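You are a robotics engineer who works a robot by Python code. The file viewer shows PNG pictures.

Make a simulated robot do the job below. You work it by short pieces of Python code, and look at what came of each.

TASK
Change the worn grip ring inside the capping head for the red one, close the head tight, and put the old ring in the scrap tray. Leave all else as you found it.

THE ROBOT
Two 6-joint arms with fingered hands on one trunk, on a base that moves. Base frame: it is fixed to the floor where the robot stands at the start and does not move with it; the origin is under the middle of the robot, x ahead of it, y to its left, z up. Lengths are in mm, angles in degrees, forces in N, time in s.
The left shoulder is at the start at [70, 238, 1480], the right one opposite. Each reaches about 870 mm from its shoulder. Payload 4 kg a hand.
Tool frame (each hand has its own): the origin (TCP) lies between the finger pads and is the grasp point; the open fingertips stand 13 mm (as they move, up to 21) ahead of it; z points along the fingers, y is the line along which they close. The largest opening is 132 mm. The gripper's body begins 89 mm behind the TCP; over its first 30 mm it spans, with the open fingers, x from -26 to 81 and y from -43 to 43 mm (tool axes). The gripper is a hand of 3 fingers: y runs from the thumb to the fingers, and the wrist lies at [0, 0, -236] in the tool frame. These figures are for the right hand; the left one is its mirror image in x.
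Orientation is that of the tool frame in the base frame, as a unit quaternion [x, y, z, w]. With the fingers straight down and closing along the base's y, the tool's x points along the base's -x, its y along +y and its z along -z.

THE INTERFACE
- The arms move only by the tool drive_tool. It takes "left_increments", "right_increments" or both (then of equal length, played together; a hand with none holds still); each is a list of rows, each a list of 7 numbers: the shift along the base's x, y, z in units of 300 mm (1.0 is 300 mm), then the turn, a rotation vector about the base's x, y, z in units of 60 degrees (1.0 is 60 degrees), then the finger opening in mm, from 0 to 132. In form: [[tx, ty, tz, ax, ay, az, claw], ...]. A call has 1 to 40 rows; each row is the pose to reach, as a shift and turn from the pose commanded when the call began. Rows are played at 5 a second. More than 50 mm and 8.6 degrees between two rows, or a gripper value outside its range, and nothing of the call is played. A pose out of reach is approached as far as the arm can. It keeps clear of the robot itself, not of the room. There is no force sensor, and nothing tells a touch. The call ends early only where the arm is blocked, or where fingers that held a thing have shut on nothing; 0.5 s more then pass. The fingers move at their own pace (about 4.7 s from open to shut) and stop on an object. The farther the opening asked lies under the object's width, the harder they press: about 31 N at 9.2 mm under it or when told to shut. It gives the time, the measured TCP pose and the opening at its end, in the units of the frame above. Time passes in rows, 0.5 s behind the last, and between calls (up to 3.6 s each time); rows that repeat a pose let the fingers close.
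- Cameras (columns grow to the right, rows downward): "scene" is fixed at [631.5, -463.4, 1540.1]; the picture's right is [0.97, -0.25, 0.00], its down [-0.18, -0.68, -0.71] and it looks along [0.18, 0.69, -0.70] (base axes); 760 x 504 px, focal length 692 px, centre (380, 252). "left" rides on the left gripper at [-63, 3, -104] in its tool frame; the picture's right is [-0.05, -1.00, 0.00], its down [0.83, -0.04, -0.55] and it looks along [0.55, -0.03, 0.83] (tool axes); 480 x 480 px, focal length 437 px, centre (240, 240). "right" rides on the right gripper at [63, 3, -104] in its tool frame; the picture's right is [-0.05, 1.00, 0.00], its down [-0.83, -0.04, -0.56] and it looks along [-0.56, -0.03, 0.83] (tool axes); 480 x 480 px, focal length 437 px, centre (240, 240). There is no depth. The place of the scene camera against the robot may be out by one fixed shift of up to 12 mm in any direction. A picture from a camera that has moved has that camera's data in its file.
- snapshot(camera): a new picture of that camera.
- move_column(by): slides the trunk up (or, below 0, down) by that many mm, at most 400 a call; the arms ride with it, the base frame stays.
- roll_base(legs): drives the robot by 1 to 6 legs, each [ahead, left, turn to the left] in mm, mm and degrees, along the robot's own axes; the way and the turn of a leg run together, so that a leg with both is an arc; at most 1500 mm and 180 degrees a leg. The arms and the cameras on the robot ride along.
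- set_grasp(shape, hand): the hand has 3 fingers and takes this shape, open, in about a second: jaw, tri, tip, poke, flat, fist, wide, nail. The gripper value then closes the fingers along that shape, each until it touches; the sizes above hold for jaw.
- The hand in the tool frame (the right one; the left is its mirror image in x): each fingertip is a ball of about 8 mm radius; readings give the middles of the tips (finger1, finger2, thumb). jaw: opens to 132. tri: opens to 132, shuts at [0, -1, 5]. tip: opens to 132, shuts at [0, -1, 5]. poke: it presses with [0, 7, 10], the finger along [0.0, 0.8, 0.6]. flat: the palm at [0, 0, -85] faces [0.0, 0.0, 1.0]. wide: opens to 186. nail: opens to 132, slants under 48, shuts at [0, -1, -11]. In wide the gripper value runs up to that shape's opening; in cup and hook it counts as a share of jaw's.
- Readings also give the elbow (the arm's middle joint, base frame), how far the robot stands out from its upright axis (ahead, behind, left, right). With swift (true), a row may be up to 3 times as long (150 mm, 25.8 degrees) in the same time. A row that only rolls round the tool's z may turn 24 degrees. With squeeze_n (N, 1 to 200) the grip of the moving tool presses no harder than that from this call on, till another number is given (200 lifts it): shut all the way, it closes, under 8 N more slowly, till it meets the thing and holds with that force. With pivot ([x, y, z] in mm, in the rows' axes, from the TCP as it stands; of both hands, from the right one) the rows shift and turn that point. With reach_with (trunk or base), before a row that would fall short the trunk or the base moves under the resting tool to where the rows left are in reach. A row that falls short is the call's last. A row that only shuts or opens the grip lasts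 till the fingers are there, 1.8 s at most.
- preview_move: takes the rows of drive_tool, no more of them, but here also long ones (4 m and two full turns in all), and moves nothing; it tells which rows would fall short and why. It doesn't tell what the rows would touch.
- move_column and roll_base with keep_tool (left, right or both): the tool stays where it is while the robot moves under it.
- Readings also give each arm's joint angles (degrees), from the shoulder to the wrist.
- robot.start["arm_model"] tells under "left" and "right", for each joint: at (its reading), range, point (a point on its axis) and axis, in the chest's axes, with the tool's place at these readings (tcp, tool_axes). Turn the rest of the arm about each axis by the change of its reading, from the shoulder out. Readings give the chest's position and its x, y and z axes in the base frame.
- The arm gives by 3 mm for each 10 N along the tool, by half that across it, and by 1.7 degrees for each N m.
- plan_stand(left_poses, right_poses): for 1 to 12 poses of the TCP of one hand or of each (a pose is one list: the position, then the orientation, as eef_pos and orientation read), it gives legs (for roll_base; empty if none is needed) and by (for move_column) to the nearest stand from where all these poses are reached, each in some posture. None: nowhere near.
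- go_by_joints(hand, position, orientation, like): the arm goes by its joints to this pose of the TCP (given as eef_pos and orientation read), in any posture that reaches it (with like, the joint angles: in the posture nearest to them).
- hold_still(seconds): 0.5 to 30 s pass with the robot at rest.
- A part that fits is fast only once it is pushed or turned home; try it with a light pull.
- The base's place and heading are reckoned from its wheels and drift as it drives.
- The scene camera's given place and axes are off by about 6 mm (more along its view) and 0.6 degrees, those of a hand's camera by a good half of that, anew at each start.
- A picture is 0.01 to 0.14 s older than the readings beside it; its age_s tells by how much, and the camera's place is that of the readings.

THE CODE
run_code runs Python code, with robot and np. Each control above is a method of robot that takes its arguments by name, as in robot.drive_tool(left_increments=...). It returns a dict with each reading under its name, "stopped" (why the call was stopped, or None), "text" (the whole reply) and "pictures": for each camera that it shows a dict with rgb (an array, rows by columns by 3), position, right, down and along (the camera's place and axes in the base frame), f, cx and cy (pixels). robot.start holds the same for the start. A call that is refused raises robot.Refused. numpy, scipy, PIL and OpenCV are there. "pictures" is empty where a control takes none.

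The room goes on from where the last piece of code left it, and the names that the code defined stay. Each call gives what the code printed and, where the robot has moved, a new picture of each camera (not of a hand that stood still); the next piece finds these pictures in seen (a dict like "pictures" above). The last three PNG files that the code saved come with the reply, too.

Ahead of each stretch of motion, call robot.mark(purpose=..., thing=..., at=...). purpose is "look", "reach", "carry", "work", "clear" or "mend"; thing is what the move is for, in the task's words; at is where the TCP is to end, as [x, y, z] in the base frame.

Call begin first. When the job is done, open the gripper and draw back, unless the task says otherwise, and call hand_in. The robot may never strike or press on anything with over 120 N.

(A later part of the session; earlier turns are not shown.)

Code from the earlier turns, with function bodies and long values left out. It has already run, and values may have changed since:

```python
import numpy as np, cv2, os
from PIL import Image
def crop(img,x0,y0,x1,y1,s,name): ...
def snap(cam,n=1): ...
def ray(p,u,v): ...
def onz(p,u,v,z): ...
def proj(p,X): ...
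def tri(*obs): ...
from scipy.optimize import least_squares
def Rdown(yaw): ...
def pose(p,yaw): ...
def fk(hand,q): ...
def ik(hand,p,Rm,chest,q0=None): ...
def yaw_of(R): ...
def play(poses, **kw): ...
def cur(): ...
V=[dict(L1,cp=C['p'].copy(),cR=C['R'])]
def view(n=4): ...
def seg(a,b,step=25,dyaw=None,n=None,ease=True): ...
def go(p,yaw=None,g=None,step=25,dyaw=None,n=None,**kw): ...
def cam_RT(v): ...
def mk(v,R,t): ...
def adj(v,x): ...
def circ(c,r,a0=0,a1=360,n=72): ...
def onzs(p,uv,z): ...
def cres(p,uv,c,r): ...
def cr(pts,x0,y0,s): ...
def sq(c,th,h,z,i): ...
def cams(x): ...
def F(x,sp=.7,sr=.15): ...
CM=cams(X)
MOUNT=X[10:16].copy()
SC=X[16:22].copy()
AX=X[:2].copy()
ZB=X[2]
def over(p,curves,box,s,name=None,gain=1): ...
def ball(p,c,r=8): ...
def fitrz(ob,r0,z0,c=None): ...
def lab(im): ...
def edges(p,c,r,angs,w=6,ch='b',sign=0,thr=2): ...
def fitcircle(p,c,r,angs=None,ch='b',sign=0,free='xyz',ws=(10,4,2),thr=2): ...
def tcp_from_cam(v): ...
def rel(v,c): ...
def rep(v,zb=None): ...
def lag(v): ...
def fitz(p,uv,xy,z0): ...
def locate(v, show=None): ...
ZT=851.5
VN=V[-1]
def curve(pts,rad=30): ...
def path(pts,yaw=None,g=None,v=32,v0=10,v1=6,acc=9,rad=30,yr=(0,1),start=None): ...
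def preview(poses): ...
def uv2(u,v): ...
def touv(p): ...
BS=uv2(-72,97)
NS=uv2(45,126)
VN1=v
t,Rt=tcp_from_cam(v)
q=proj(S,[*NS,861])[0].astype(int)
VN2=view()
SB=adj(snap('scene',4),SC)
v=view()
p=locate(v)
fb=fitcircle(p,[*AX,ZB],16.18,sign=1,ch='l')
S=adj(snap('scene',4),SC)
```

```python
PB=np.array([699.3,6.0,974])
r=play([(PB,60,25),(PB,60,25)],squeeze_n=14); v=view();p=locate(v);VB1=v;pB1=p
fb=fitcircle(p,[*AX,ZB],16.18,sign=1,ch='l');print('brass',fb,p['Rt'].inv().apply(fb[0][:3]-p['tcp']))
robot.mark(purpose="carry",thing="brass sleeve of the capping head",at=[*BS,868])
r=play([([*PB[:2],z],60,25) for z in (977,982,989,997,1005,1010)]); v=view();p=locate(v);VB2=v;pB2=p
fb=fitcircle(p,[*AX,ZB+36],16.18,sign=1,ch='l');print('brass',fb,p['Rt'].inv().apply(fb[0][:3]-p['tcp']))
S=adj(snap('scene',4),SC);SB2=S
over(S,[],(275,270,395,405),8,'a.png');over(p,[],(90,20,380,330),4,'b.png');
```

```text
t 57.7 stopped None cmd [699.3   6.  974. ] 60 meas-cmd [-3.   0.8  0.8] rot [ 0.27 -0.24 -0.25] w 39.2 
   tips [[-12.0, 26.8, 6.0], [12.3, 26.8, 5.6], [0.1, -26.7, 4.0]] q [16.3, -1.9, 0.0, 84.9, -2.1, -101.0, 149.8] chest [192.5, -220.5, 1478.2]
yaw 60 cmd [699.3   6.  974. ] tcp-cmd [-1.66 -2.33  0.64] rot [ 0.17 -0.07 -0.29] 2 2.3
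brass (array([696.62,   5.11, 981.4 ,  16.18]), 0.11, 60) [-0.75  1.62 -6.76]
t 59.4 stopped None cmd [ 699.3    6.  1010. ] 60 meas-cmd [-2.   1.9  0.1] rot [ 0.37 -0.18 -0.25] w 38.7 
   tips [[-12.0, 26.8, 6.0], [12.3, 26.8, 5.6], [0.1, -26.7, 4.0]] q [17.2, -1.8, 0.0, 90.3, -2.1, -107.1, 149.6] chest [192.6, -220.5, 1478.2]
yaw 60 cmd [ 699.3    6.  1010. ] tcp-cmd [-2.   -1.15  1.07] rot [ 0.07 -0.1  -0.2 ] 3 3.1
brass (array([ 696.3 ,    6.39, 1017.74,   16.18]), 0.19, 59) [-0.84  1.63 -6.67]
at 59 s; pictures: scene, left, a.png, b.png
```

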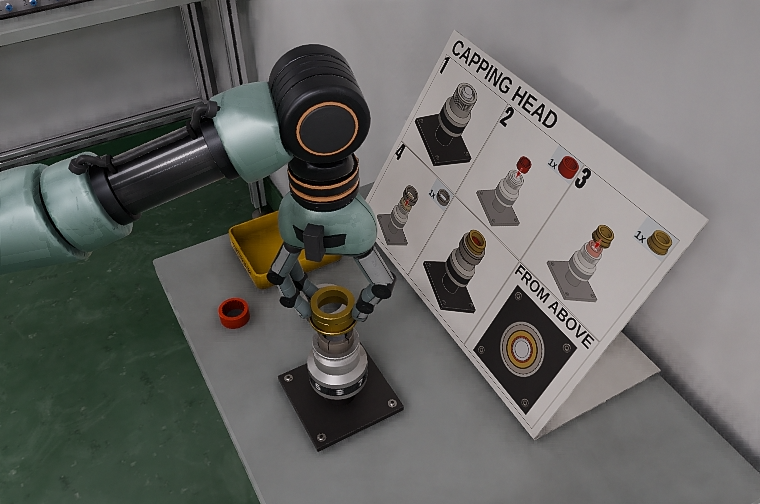

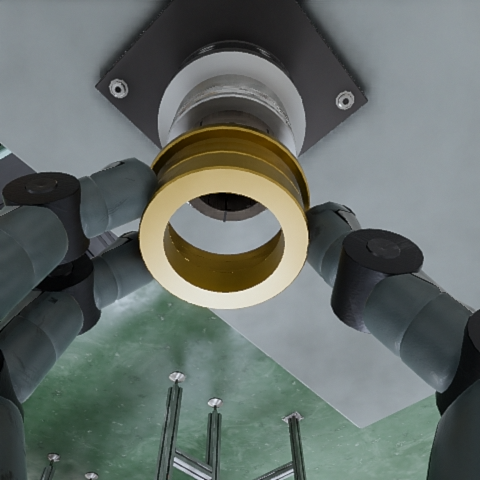

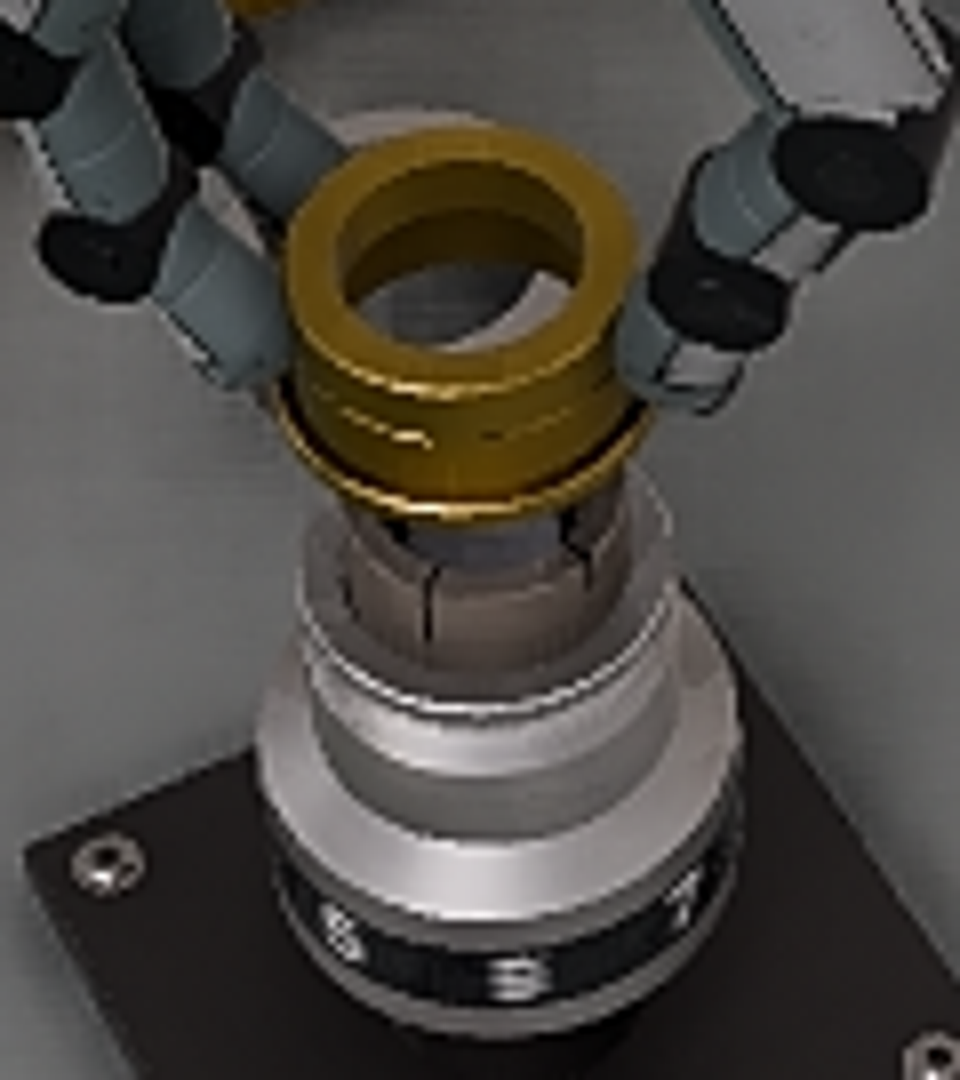

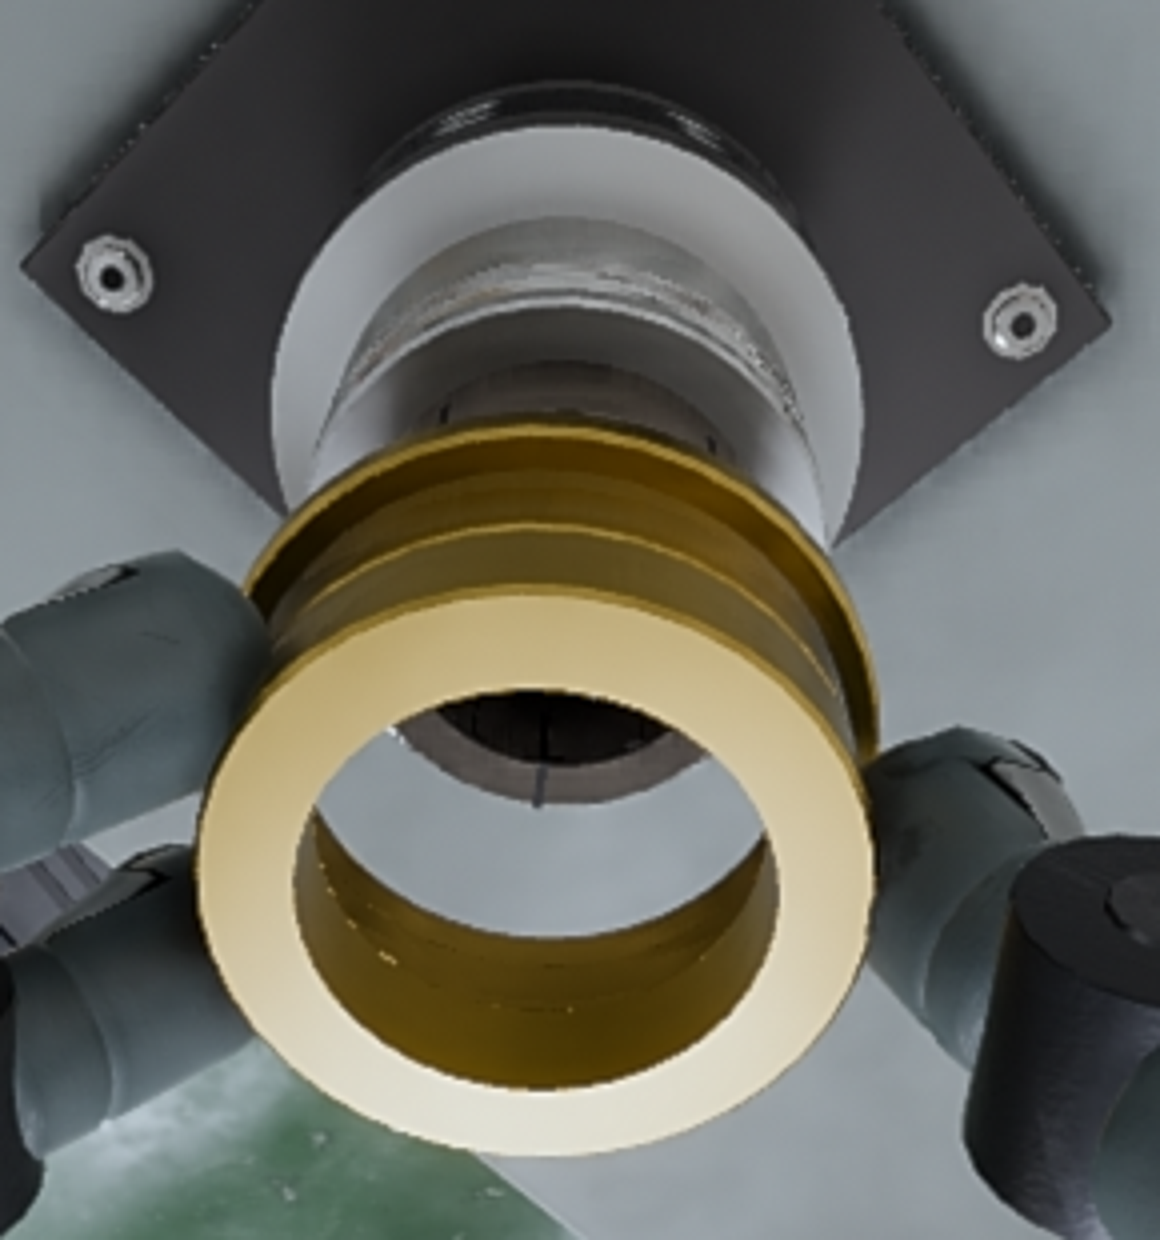

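```python
BS=uv2(-74,104)
robot.mark(purpose="carry",thing="brass sleeve of the capping head",at=[*BS,867.5])
ps=path([[*BS,1004],[*BS,867.5]],v1=4)
t=preview(ps)
if 'every row' in t:
    r=play(ps); v=view();VB3=v;p=adj(v,MOUNT);t,Rt=tcp_from_cam(v);print(t-v['cp'])
    fb=fitcircle(p,t+Rt.apply([-.8,1.6,-6.7]),16.18,sign=1,ch='l');print('brass',fb,rel(v,fb[0]))
```

```text
every row is in reach
left fingertips at the last pose, as now bent (base frame): [[579.0, 111.0, 863.0], [567.0, 90.0, 863.0], [620.0, 73.0, 864.0]]
t 62.0 stopped None cmd [598.31  85.82 867.5 ] 60.0 meas-cmd [-2.21  2.08  2.3 ] rot [ 0.35  0.07 -0.41] w 38.4 
   tips [[-12.0, 26.8, 6.0], [12.3, 26.8, 5.6], [0.1, -26.7, 4.0]] q [-1.3, 10.7, 0.0, 86.3, 10.5, -84.9, 149.0] chest [192.4, -219.4, 1478.2]
[-1.61  0.47  2.59]
brass (array([595.63,  87.9 , 877.27,  16.18]), 0.1, 60) [-0.86  1.74 -7.18]
at 62 s; pictures: scene, left
```

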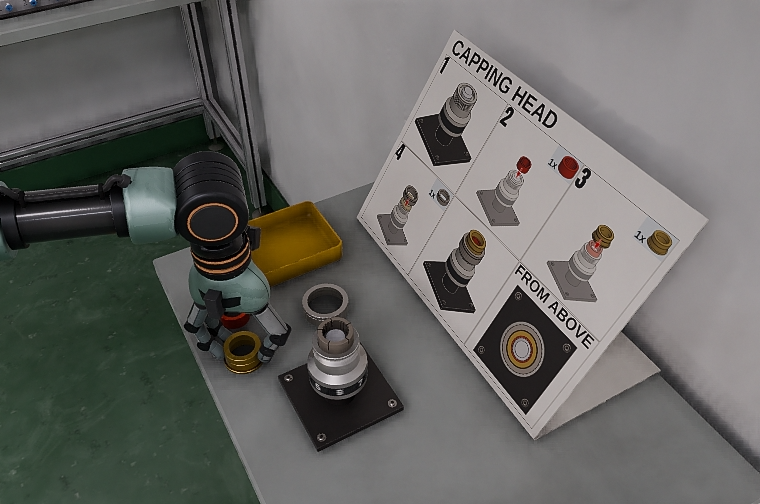

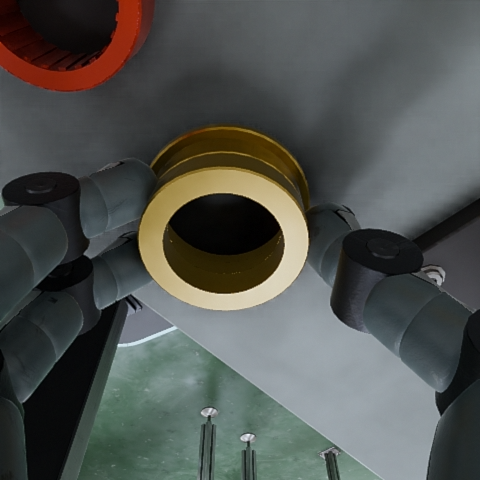

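```python
robot.mark(purpose="clear",thing="brass sleeve of the capping head",at=[*BS,869])
r=play([([*BS,869],60,25),([*BS,869],60,56)]); VB4=v=view();p=adj(v,MOUNT);t,Rt=tcp_from_cam(v)
fb=fitcircle(p,t+Rt.apply([-.8,1.6,-6.7]),16.18,sign=1,ch='l');print('brass',fb,rel(v,fb[0]))
SO=adj(snap('scene',5),SC)
robot.mark(purpose="reach",thing="worn grip ring",at=[699.3,5.5,971.5])
r=play(path([[*BS,1003],[699.3,5.3,998]],v1=10,rad=40)); v=view();p=locate(v);pO=p
over(SO,[],(295,300,380,405),10,'a.png');over(p,[],(140,20,330,250),6,'b.png');
```

```text
t 63.3 stopped None cmd [598.31  85.82 869.  ] 60 meas-cmd [-0.81  0.38  0.1 ] rot [ 0.1   0.06 -0.25] w 55.7 
   tips [[-11.8, 34.6, 5.1], [11.5, 35.9, 5.9], [0.4, -37.7, 3.8]] q [-1.2, 10.5, 0.0, 86.1, 10.4, -84.8, 149.0] chest [192.5, -220.1, 1478.9]
brass (array([596.89,  87.13, 877.34,  16.18]), 0.09, 60) [-1.22  2.09 -8.38]
t 66.0 stopped None cmd [699.3   5.3 998. ] 60.0 meas-cmd [-2.5  0.9 -0.8] rot [ 0.14  0.21 -0.25] w 56.0 
   tips [[-11.8, 34.6, 5.1], [11.5, 35.9, 5.9], [0.4, -37.7, 3.8]] q [17.0, -2.0, 0.0, 88.4, -2.2, -105.3, 149.7] chest [193.4, -220.7, 1480.2]
yaw 60 cmd [699.3   5.3 998. ] tcp-cmd [-2.44 -2.25  0.42] rot [ 0.22  0.11 -0.18] 3 7.4
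at 66 s; pictures: scene, left, a.png, b.png
```

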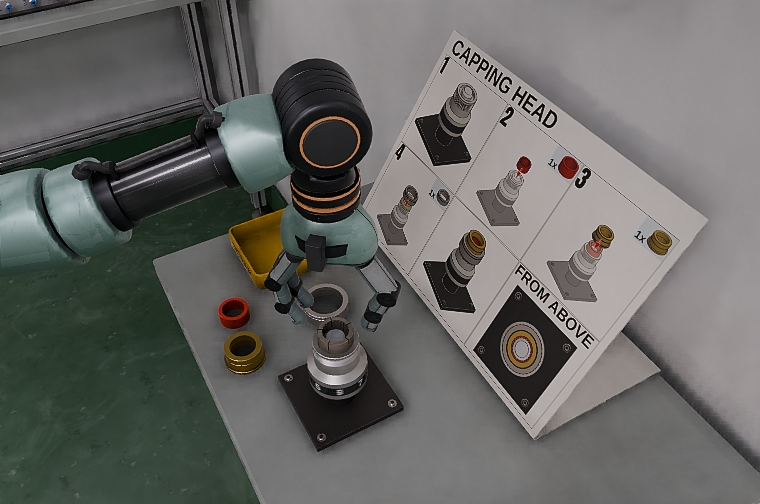

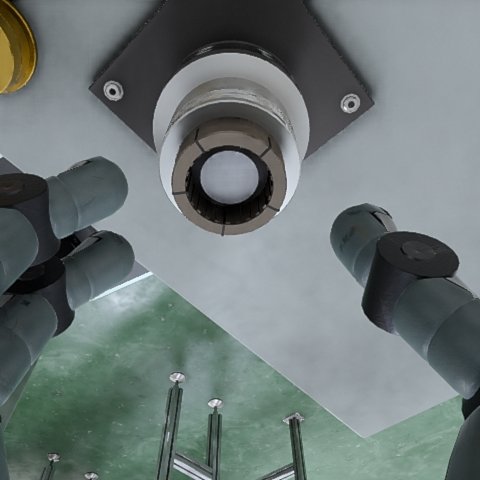

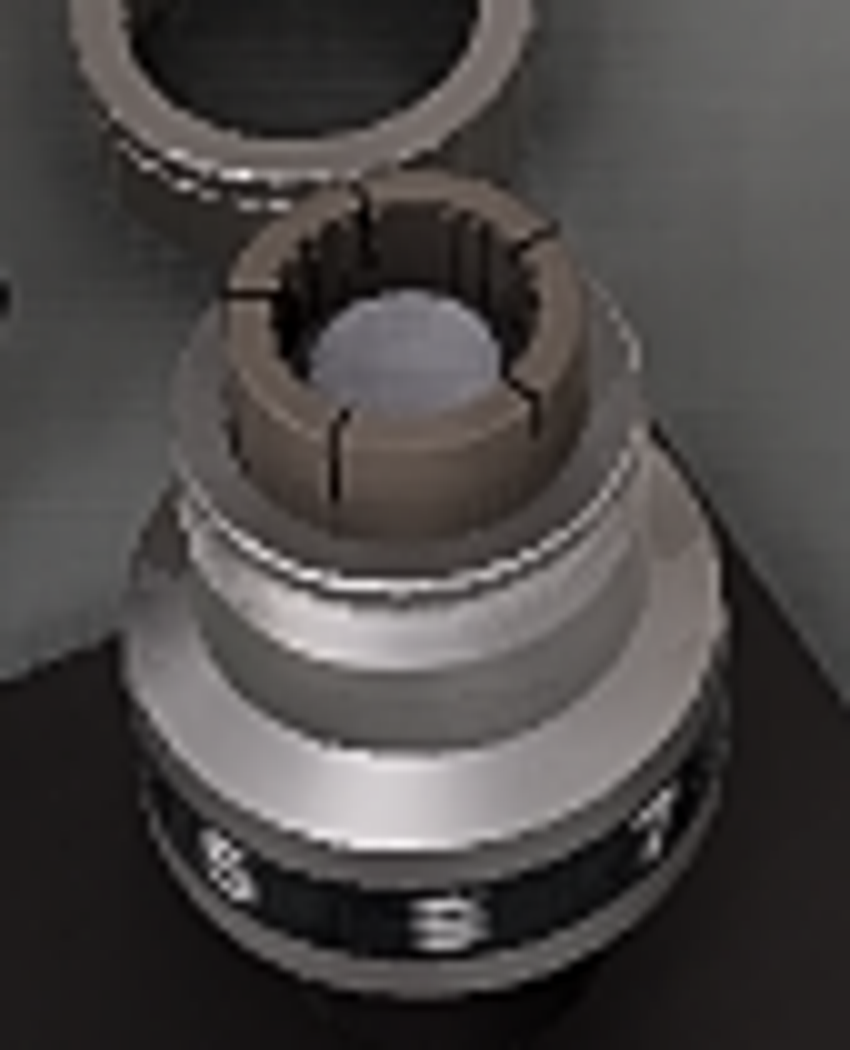

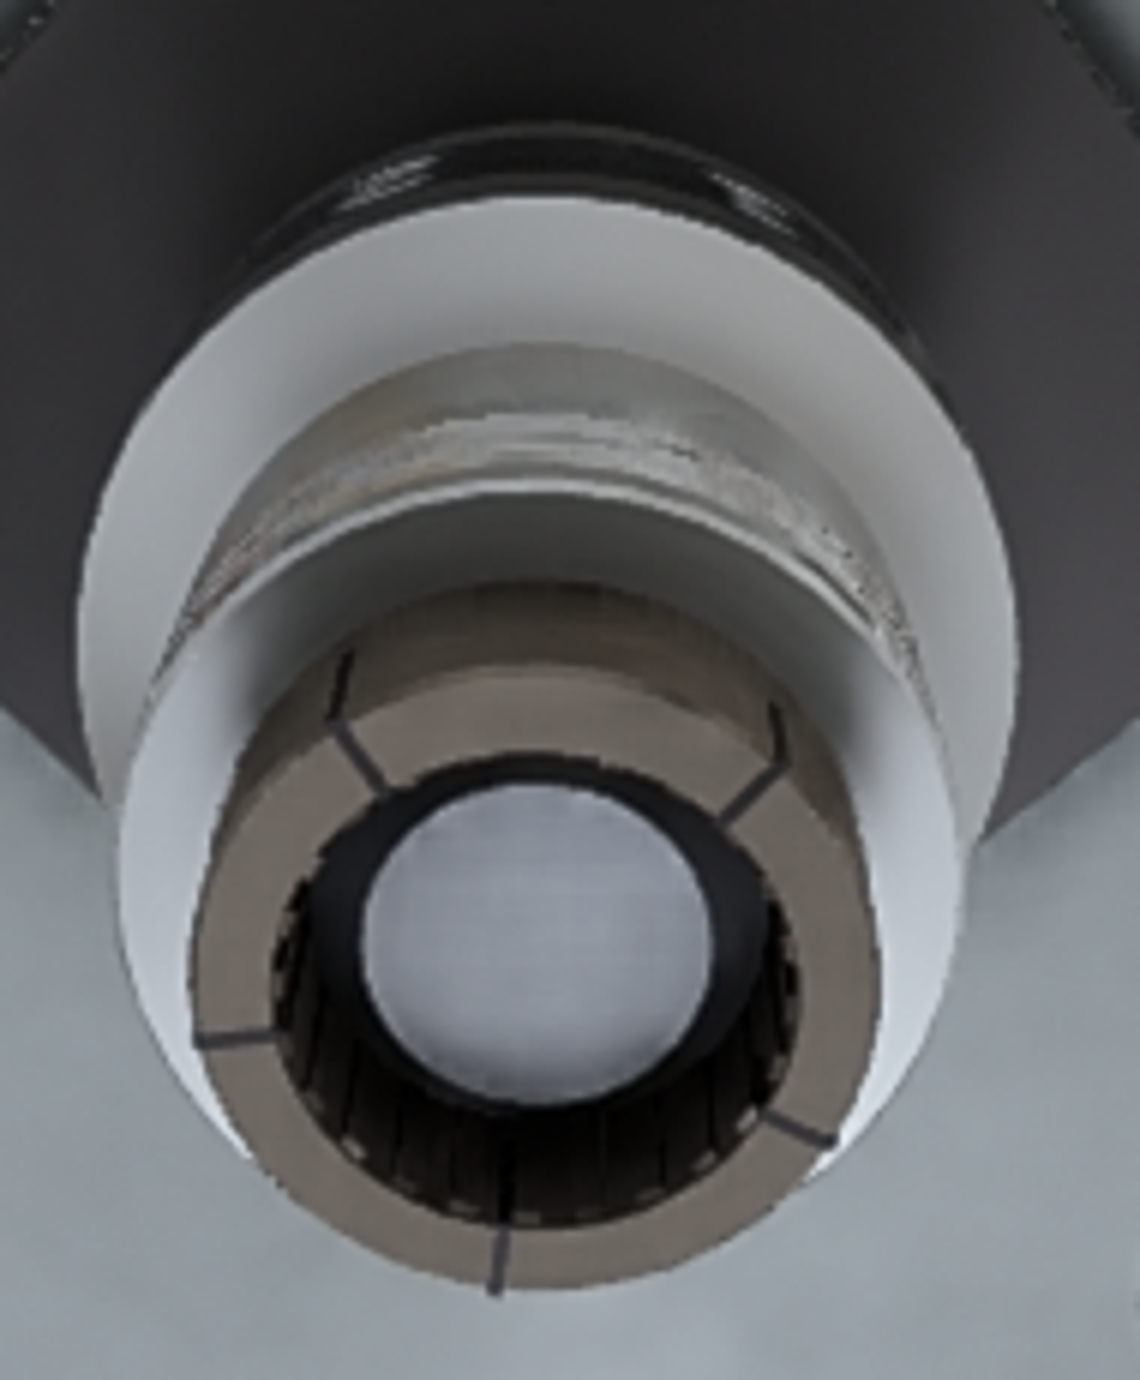

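```python
def fitxyzr(ob,x0):
    s=least_squares(lambda x:np.concatenate([cres(p,uv,x[:3],x[3]) for p,uv in ob]),x0);return s.x,s.fun
print('ring top',fitxyzr([(pO,cr([[193,990],[540,1291],[883,1000],[540,665],[290,1200],[780,1205]],140,20,6)),(SO,cr([[400,168],[225,310],[585,305],[410,452]],295,300,10))],[*AX,971,19]))
print('rim',fitxyzr([(pO,cr([[118,880],[540,480],[963,880],[200,1100],[880,1110]],140,20,6)),(SO,cr([[172,400],[645,400],[400,590]],295,300,10))],[*AX,957,25]))
print('ring foot',fitxyzr([(pO,cr([[540,580],[300,680],[780,690],[240,760]],140,20,6)),(SO,cr([[410,540],[290,505],[540,495]],295,300,10))],[*AX,957,19]))
print('boss',fitxyzr([(pO,cr([[360,940],[540,783],[713,945],[535,1105]],140,20,6)),(SO,cr([[410,290],[308,365],[503,360]],295,300,10))],[*AX,960,10]))
```

```text
ring top (array([696.92,   4.79, 971.01,  19.16]), array([ 0.43,  0.23,  0.03, -0.08, -0.46,  0.03, -0.33, -0.24,  0.04,
       -0.22]))
rim (array([696.41,   3.95, 956.28,  25.41]), array([ 0.09, -0.03,  0.11,  0.05, -0.09, -0.36, -0.1 ,  0.06]))
ring foot (array([696.46,   4.52, 956.01,  19.18]), array([-0.25,  0.44,  0.18, -0.35,  0.03,  0.28, -0.39]))
boss (array([696.3 ,   4.06, 962.46,  10.29]), array([ 0.04,  0.04,  0.02,  0.05, -0.02, -0.24, -0.17]))
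at 66 s; pictures: none, as the robot has not moved
```

```python
PO=np.array([699.9,5.5,969.5])
robot.mark(purpose="reach",thing="worn grip ring",at=list(PO))
r=play(seg(cur(),(PO,60,52),step=9)+[(PO,60,15),(PO,60,15)],squeeze_n=12); v=view();p=locate(v);VO1=v;pO1=p
def oldring(p,z):
    f=fitcircle(p,[696.7,4.6,z],19.16,angs=240+np.arange(-100,101,5),sign=1,ch='l',ws=(8,3,2));print('ring',f,p['Rt'].inv().apply(f[0][:3]-p['tcp']))
oldring(p,971)
robot.mark(purpose="carry",thing="worn grip ring",at=[*uv2(44,257),872])
r=play([([*PO[:2],z],60,15) for z in (972,976,982,990,997)]); v=view();p=locate(v);VO2=v;pO2=p
oldring(p,998.5)
S=adj(snap('scene',4),SC)
over(S,[],(275,270,395,405),8,'a.png');Image.fromarray(np.hstack([over(w,[],(110,20,350,330),3) for w in (pO1,pO2)])).save('b.png')
```

```text
t 68.3 stopped None cmd [699.9   5.5 969.5] 60 meas-cmd [-2.6  0.8  0.3] rot [ 0.1   0.06 -0.25] w 33.3 
   tips [[-11.8, 22.8, 5.3], [11.8, 23.8, 5.6], [0.2, -24.2, 3.0]] q [16.4, -1.7, 0.0, 83.9, -1.9, -100.2, 149.9] chest [193.2, -220.6, 1480.2]
yaw 60 cmd [699.9   5.5 969.5] tcp-cmd [-2.43 -1.49  0.04] rot [ 0.03  0.06 -0.25] 2 2.4
ring (array([696.1 ,   4.62, 971.77,  19.16]), 0.1, 26) [ 0.16  1.5  -2.23]
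t 69.7 stopped None cmd [699.9   5.5 997. ] 60 meas-cmd [-2.   0.6  1. ] rot [ 0.26  0.02 -0.25] w 32.7 
   tips [[-11.8, 22.8, 5.3], [11.8, 23.8, 5.6], [0.2, -24.2, 3.8]] q [17.2, -1.9, 0.0, 87.9, -2.1, -105.0, 149.7] chest [193.2, -220.7, 1480.2]
yaw 60 cmd [699.9   5.5 997. ] tcp-cmd [-1.31 -2.31  0.96] rot [ 0.05  0.05 -0.18] 2 1.7
ring (array([ 697.74,    4.43, 1000.97,   19.16]), 0.16, 28) [-0.64  1.37 -3.01]
at 70 s; pictures: scene, left, a.png, b.png
```

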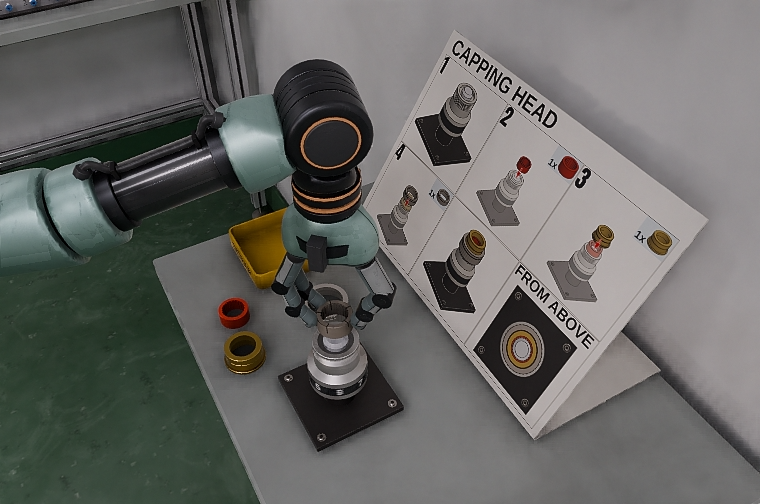

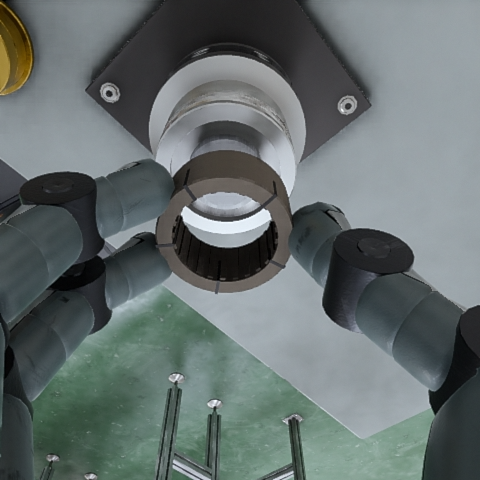

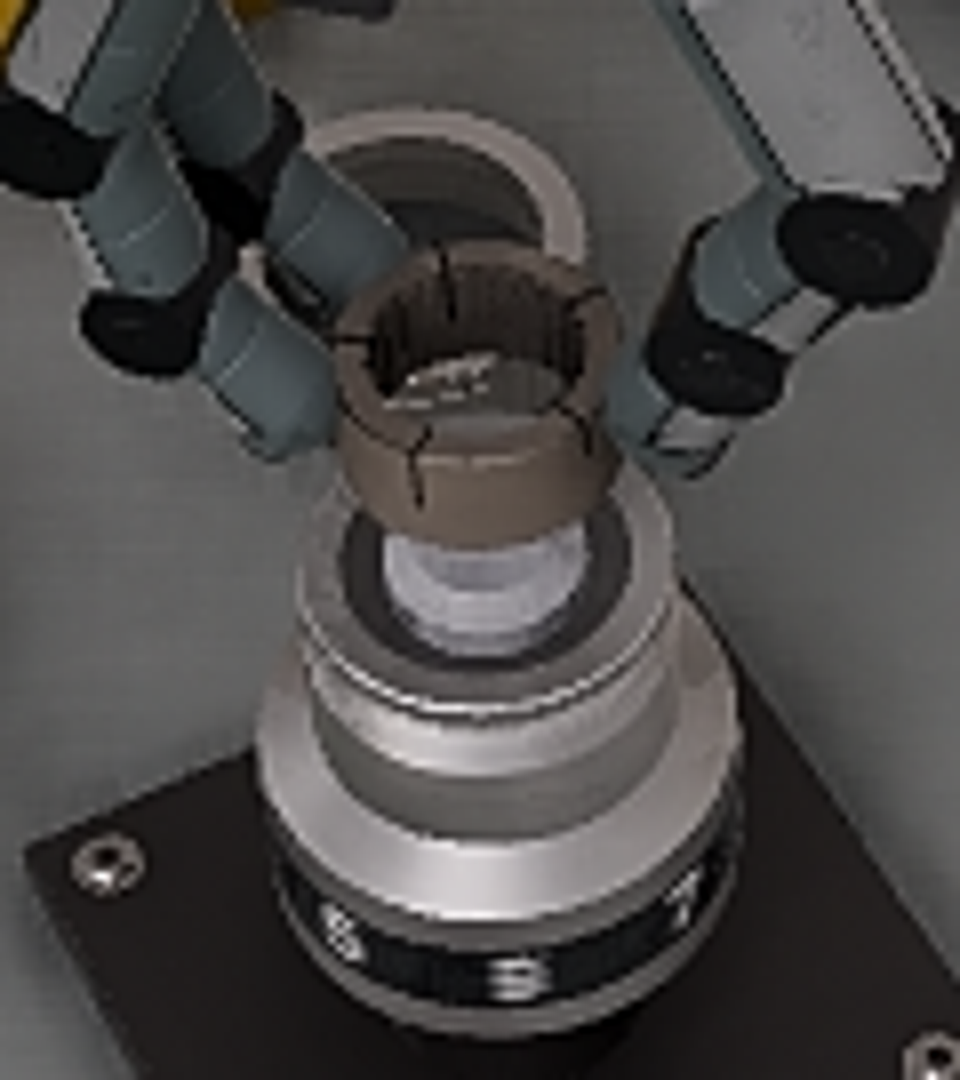

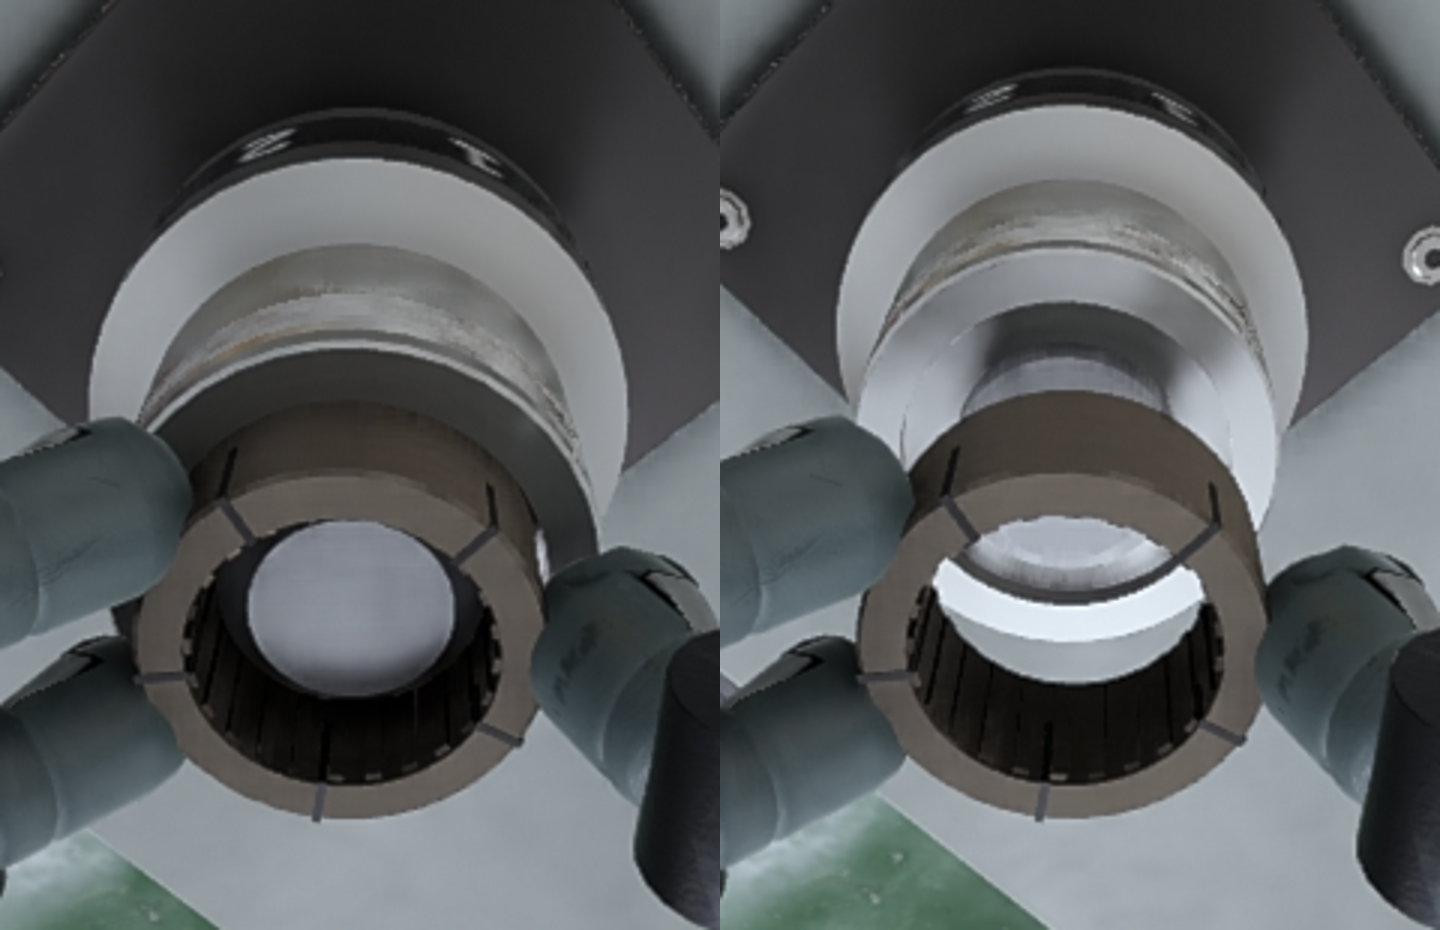

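```python
def rect(u0,u1,v0,v1,z):
    t=np.linspace(0,1,25)[:,None];c=[np.r_[uv2(a,b),z] for a,b in ((u0,v0),(u1,v0),(u1,v1),(u0,v1),(u0,v0))]
    return np.vstack([a+(b-a)*t for a,b in zip(c,c[1:])])
cs=[rect(-24,114,204,310,882),rect(-24,114,204,310,852)]
a=over(CM[1],cs,(220,290,430,450),4);b=over(CM['s'],cs,(218,190,358,297),6)
Image.fromarray(np.vstack([a,b])).save('a.png')
TS=uv2(44,254)
ps=path([[PO[0]-3,60,997],[*TS,940],[*TS,872]],yaw=85,v1=4,rad=35);preview(ps)
```

```text
every row is in reach
left fingertips at the last pose, as now bent (base frame): [[650.0, 276.0, 867.0], [647.0, 252.0, 867.0], [696.0, 260.0, 869.0]]
at 70 s; pictures: scene, a.png
```

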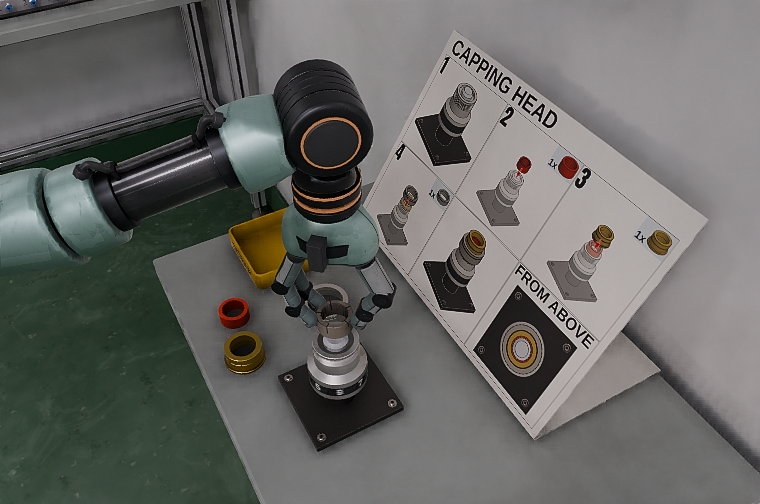

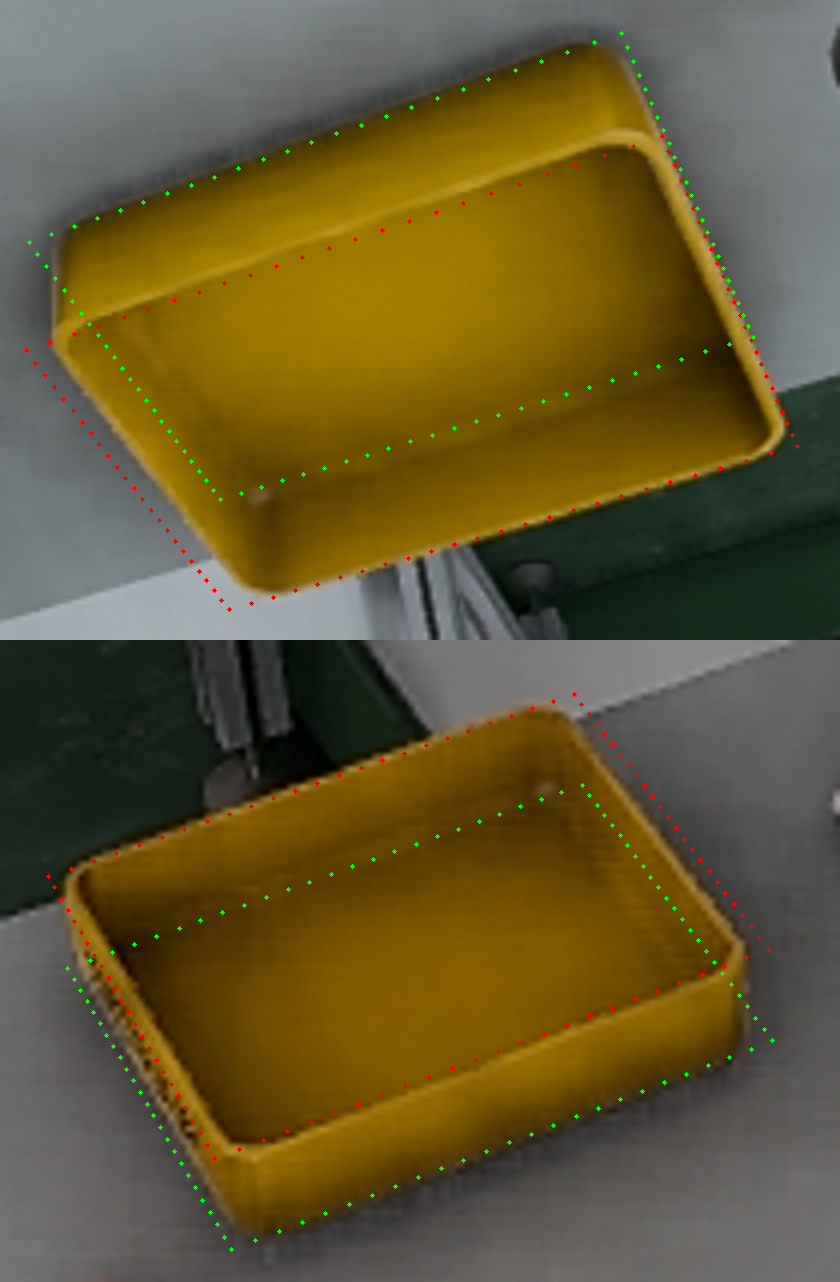

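```python
robot.mark(purpose="carry",thing="worn grip ring",at=[*TS,872])
r=play(ps); v=view();t,Rt=tcp_from_cam(v);print(t-v['cp'])
SE=adj(snap('scene',5),SC)
over(SE,[],(295,300,380,405),10,'a.png')
Image.fromarray(np.hstack([over(w,[],(110,100,350,330),3) for w in (VO2,v)])).save('b.png')
for p in (SE,adj(VN1,MOUNT),adj(VN2,MOUNT),adj(VB3,MOUNT),adj(VB4,MOUNT)):
    print(fitcircle(p,[588.4,155,871.5],13.85,ch='r',sign=1,free='xy',ws=(6,3,2) if p is not SE else (2,2)))
```

```text
t 72.9 stopped None cmd [674.34 260.88 872.  ] 85.0 meas-cmd [-1.84  0.72  0.1 ] rot [-0.08  0.08 -0.27] w 30.9 
   tips [[-11.8, 22.8, 5.3], [11.8, 23.8, 5.6], [0.2, -24.2, 3.8]] q [21.1, 26.4, 0.0, 49.4, 25.6, -74.2, 157.1] chest [193.0, -219.8, 1479.4]
[-2.56  0.75  0.86]
(array([588.37, 154.15, 871.5 ,  13.85]), 0.09, 60)
(array([588.4 , 154.22, 871.5 ,  13.85]), 0.33, 33)
(array([590.86, 153.68, 871.5 ,  13.85]), 0.33, 32)
(array([590.57, 155.09, 871.5 ,  13.85]), 0.41, 20)
(array([591.02, 155.02, 871.5 ,  13.85]), 0.26, 18)
at 73 s; pictures: scene, left, a.png, b.png
```

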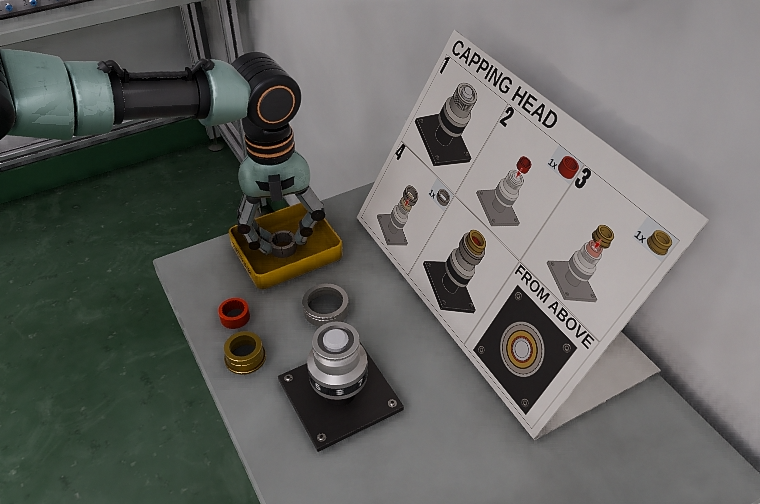

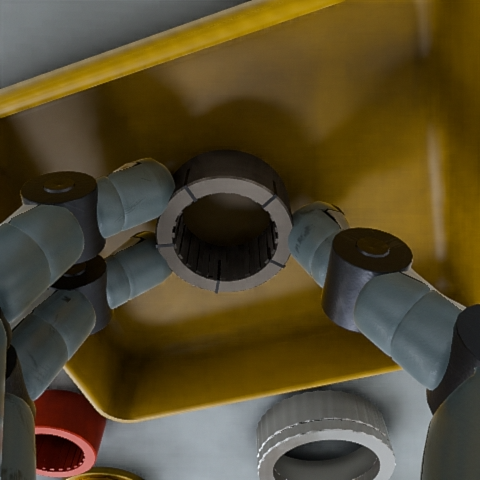

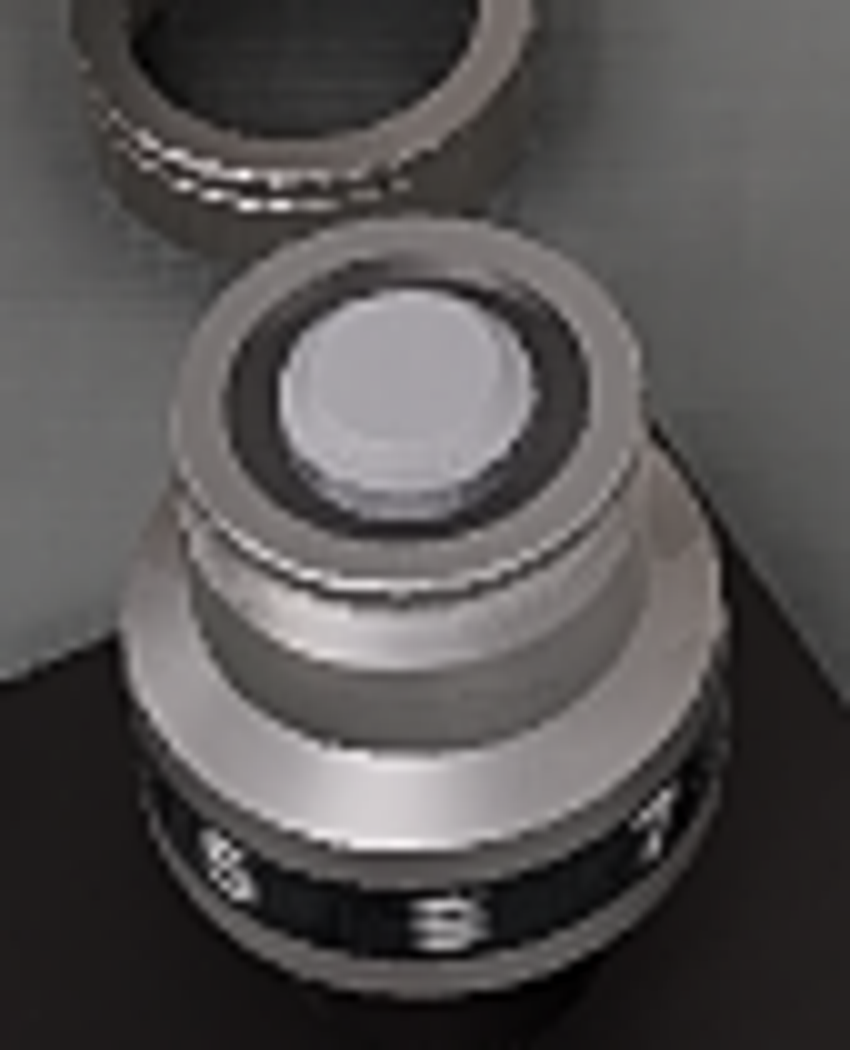

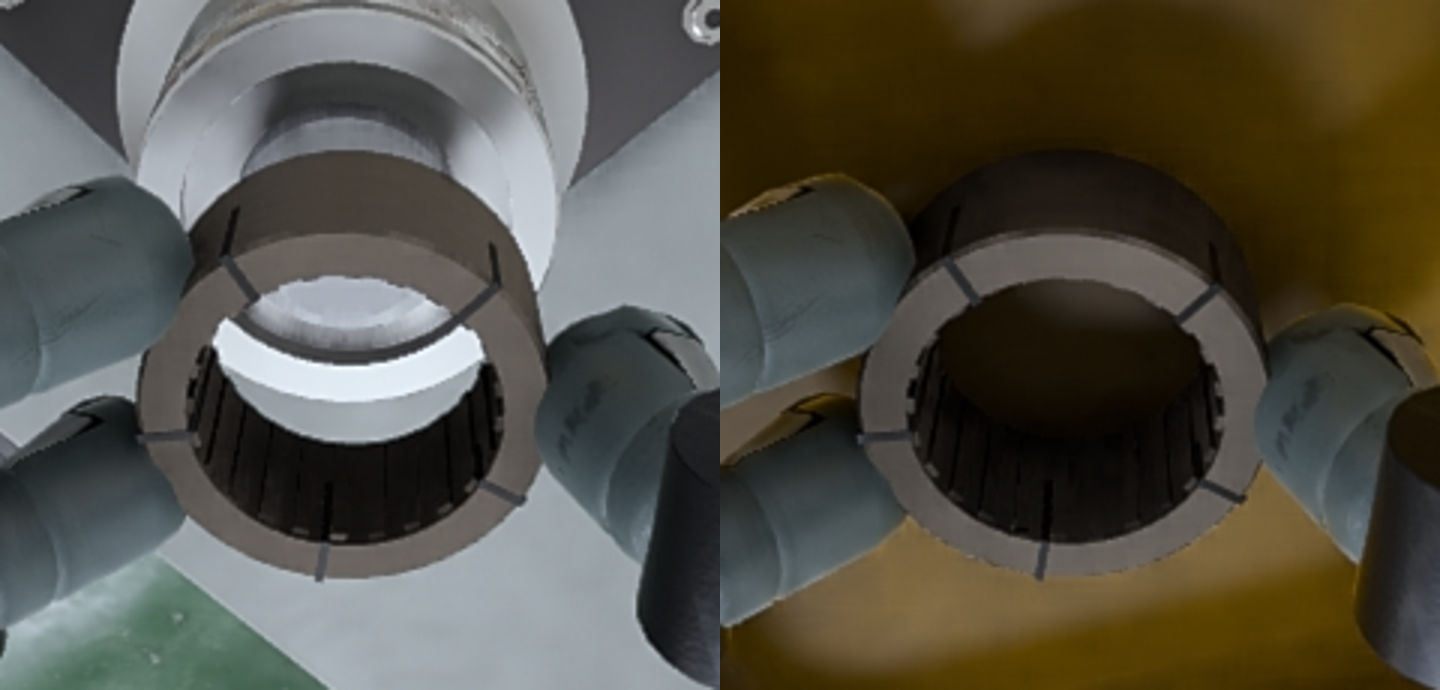

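```python
robot.mark(purpose="clear",thing="worn grip ring",at=[*TS,871])
r=play([([*TS,871],85,15),([*TS,871],85,50)]); VO3=view()
PR=np.array([593,152.3,869.5])
robot.mark(purpose="reach",thing="red grip ring",at=list(PR))
r=play(path([[*TS,925],[*PR[:2],925],[*PR[:2],892]],yaw=60,v=26,v1=10,rad=30,yr=(.2,1))); v=view()
def red(v,p=None,z=872):
    p=adj(v,MOUNT) if p is None else p
    t,Rt=(p['tcp'],p['Rt']) if 'tcp' in p else tcp_from_cam(v)
    c=t+Rt.apply([-.6,1.6,0]);c[2]=z
    f=fitcircle(p,c,13.85,ch='r',sign=1,free='xy',ws=(12,6,3))
    a0=yaw_of(Rt)+180
    f2=fitcircle(p,f[0][:3],19.16,angs=a0+np.arange(-100,101,4),ch='r',sign=-1,free='xyz',ws=(5,3,2))
    print('red in',f,Rt.inv().apply(f[0][:3]-t),'\n    out',f2,Rt.inv().apply(f2[0][:3]-t),'tcp-cmd',t-v['cp']);return p,f[0],f2[0]
p,f,f2=red(v)
over(p,[circ(f[:3],f[3]),circ(f2[:3],f2[3])],(110,80,350,330),4,'a.png');
```

```text
t 74.1 stopped None cmd [674.34 260.88 871.  ] 85 meas-cmd [-2.44  0.62  1.4 ] rot [ 0.01  0.16 -0.35] w 49.5 
   tips [[-11.8, 32.6, 6.2], [12.0, 33.5, 4.8], [-0.3, -34.4, 4.1]] q [21.1, 26.3, 0.0, 49.2, 25.5, -74.0, 157.0] chest [192.9, -219.7, 1479.3]
t 76.6 stopped None cmd [593.  152.3 892. ] 60.0 meas-cmd [-2.1  2.   0.8] rot [ 0.27 -0.24 -0.41] w 50.0 
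   tips [[-11.8, 32.6, 6.2], [12.0, 33.5, 4.8], [-0.3, -34.4, 4.1]] q [-2.8, 22.1, 0.0, 88.4, 21.8, -85.4, 149.0] chest [192.7, -219.8, 1479.3]
red in (array([591.73, 155.12, 872.  ,  13.85]), 0.39, 37) [-1.84  1.07 21.08] 
    out (array([591.45, 154.53, 872.03,  19.16]), 0.1, 51) [-1.18  1.01 21.05] tcp-cmd [-1.33  0.68  1.08]
at 77 s; pictures: scene, left, a.png
```

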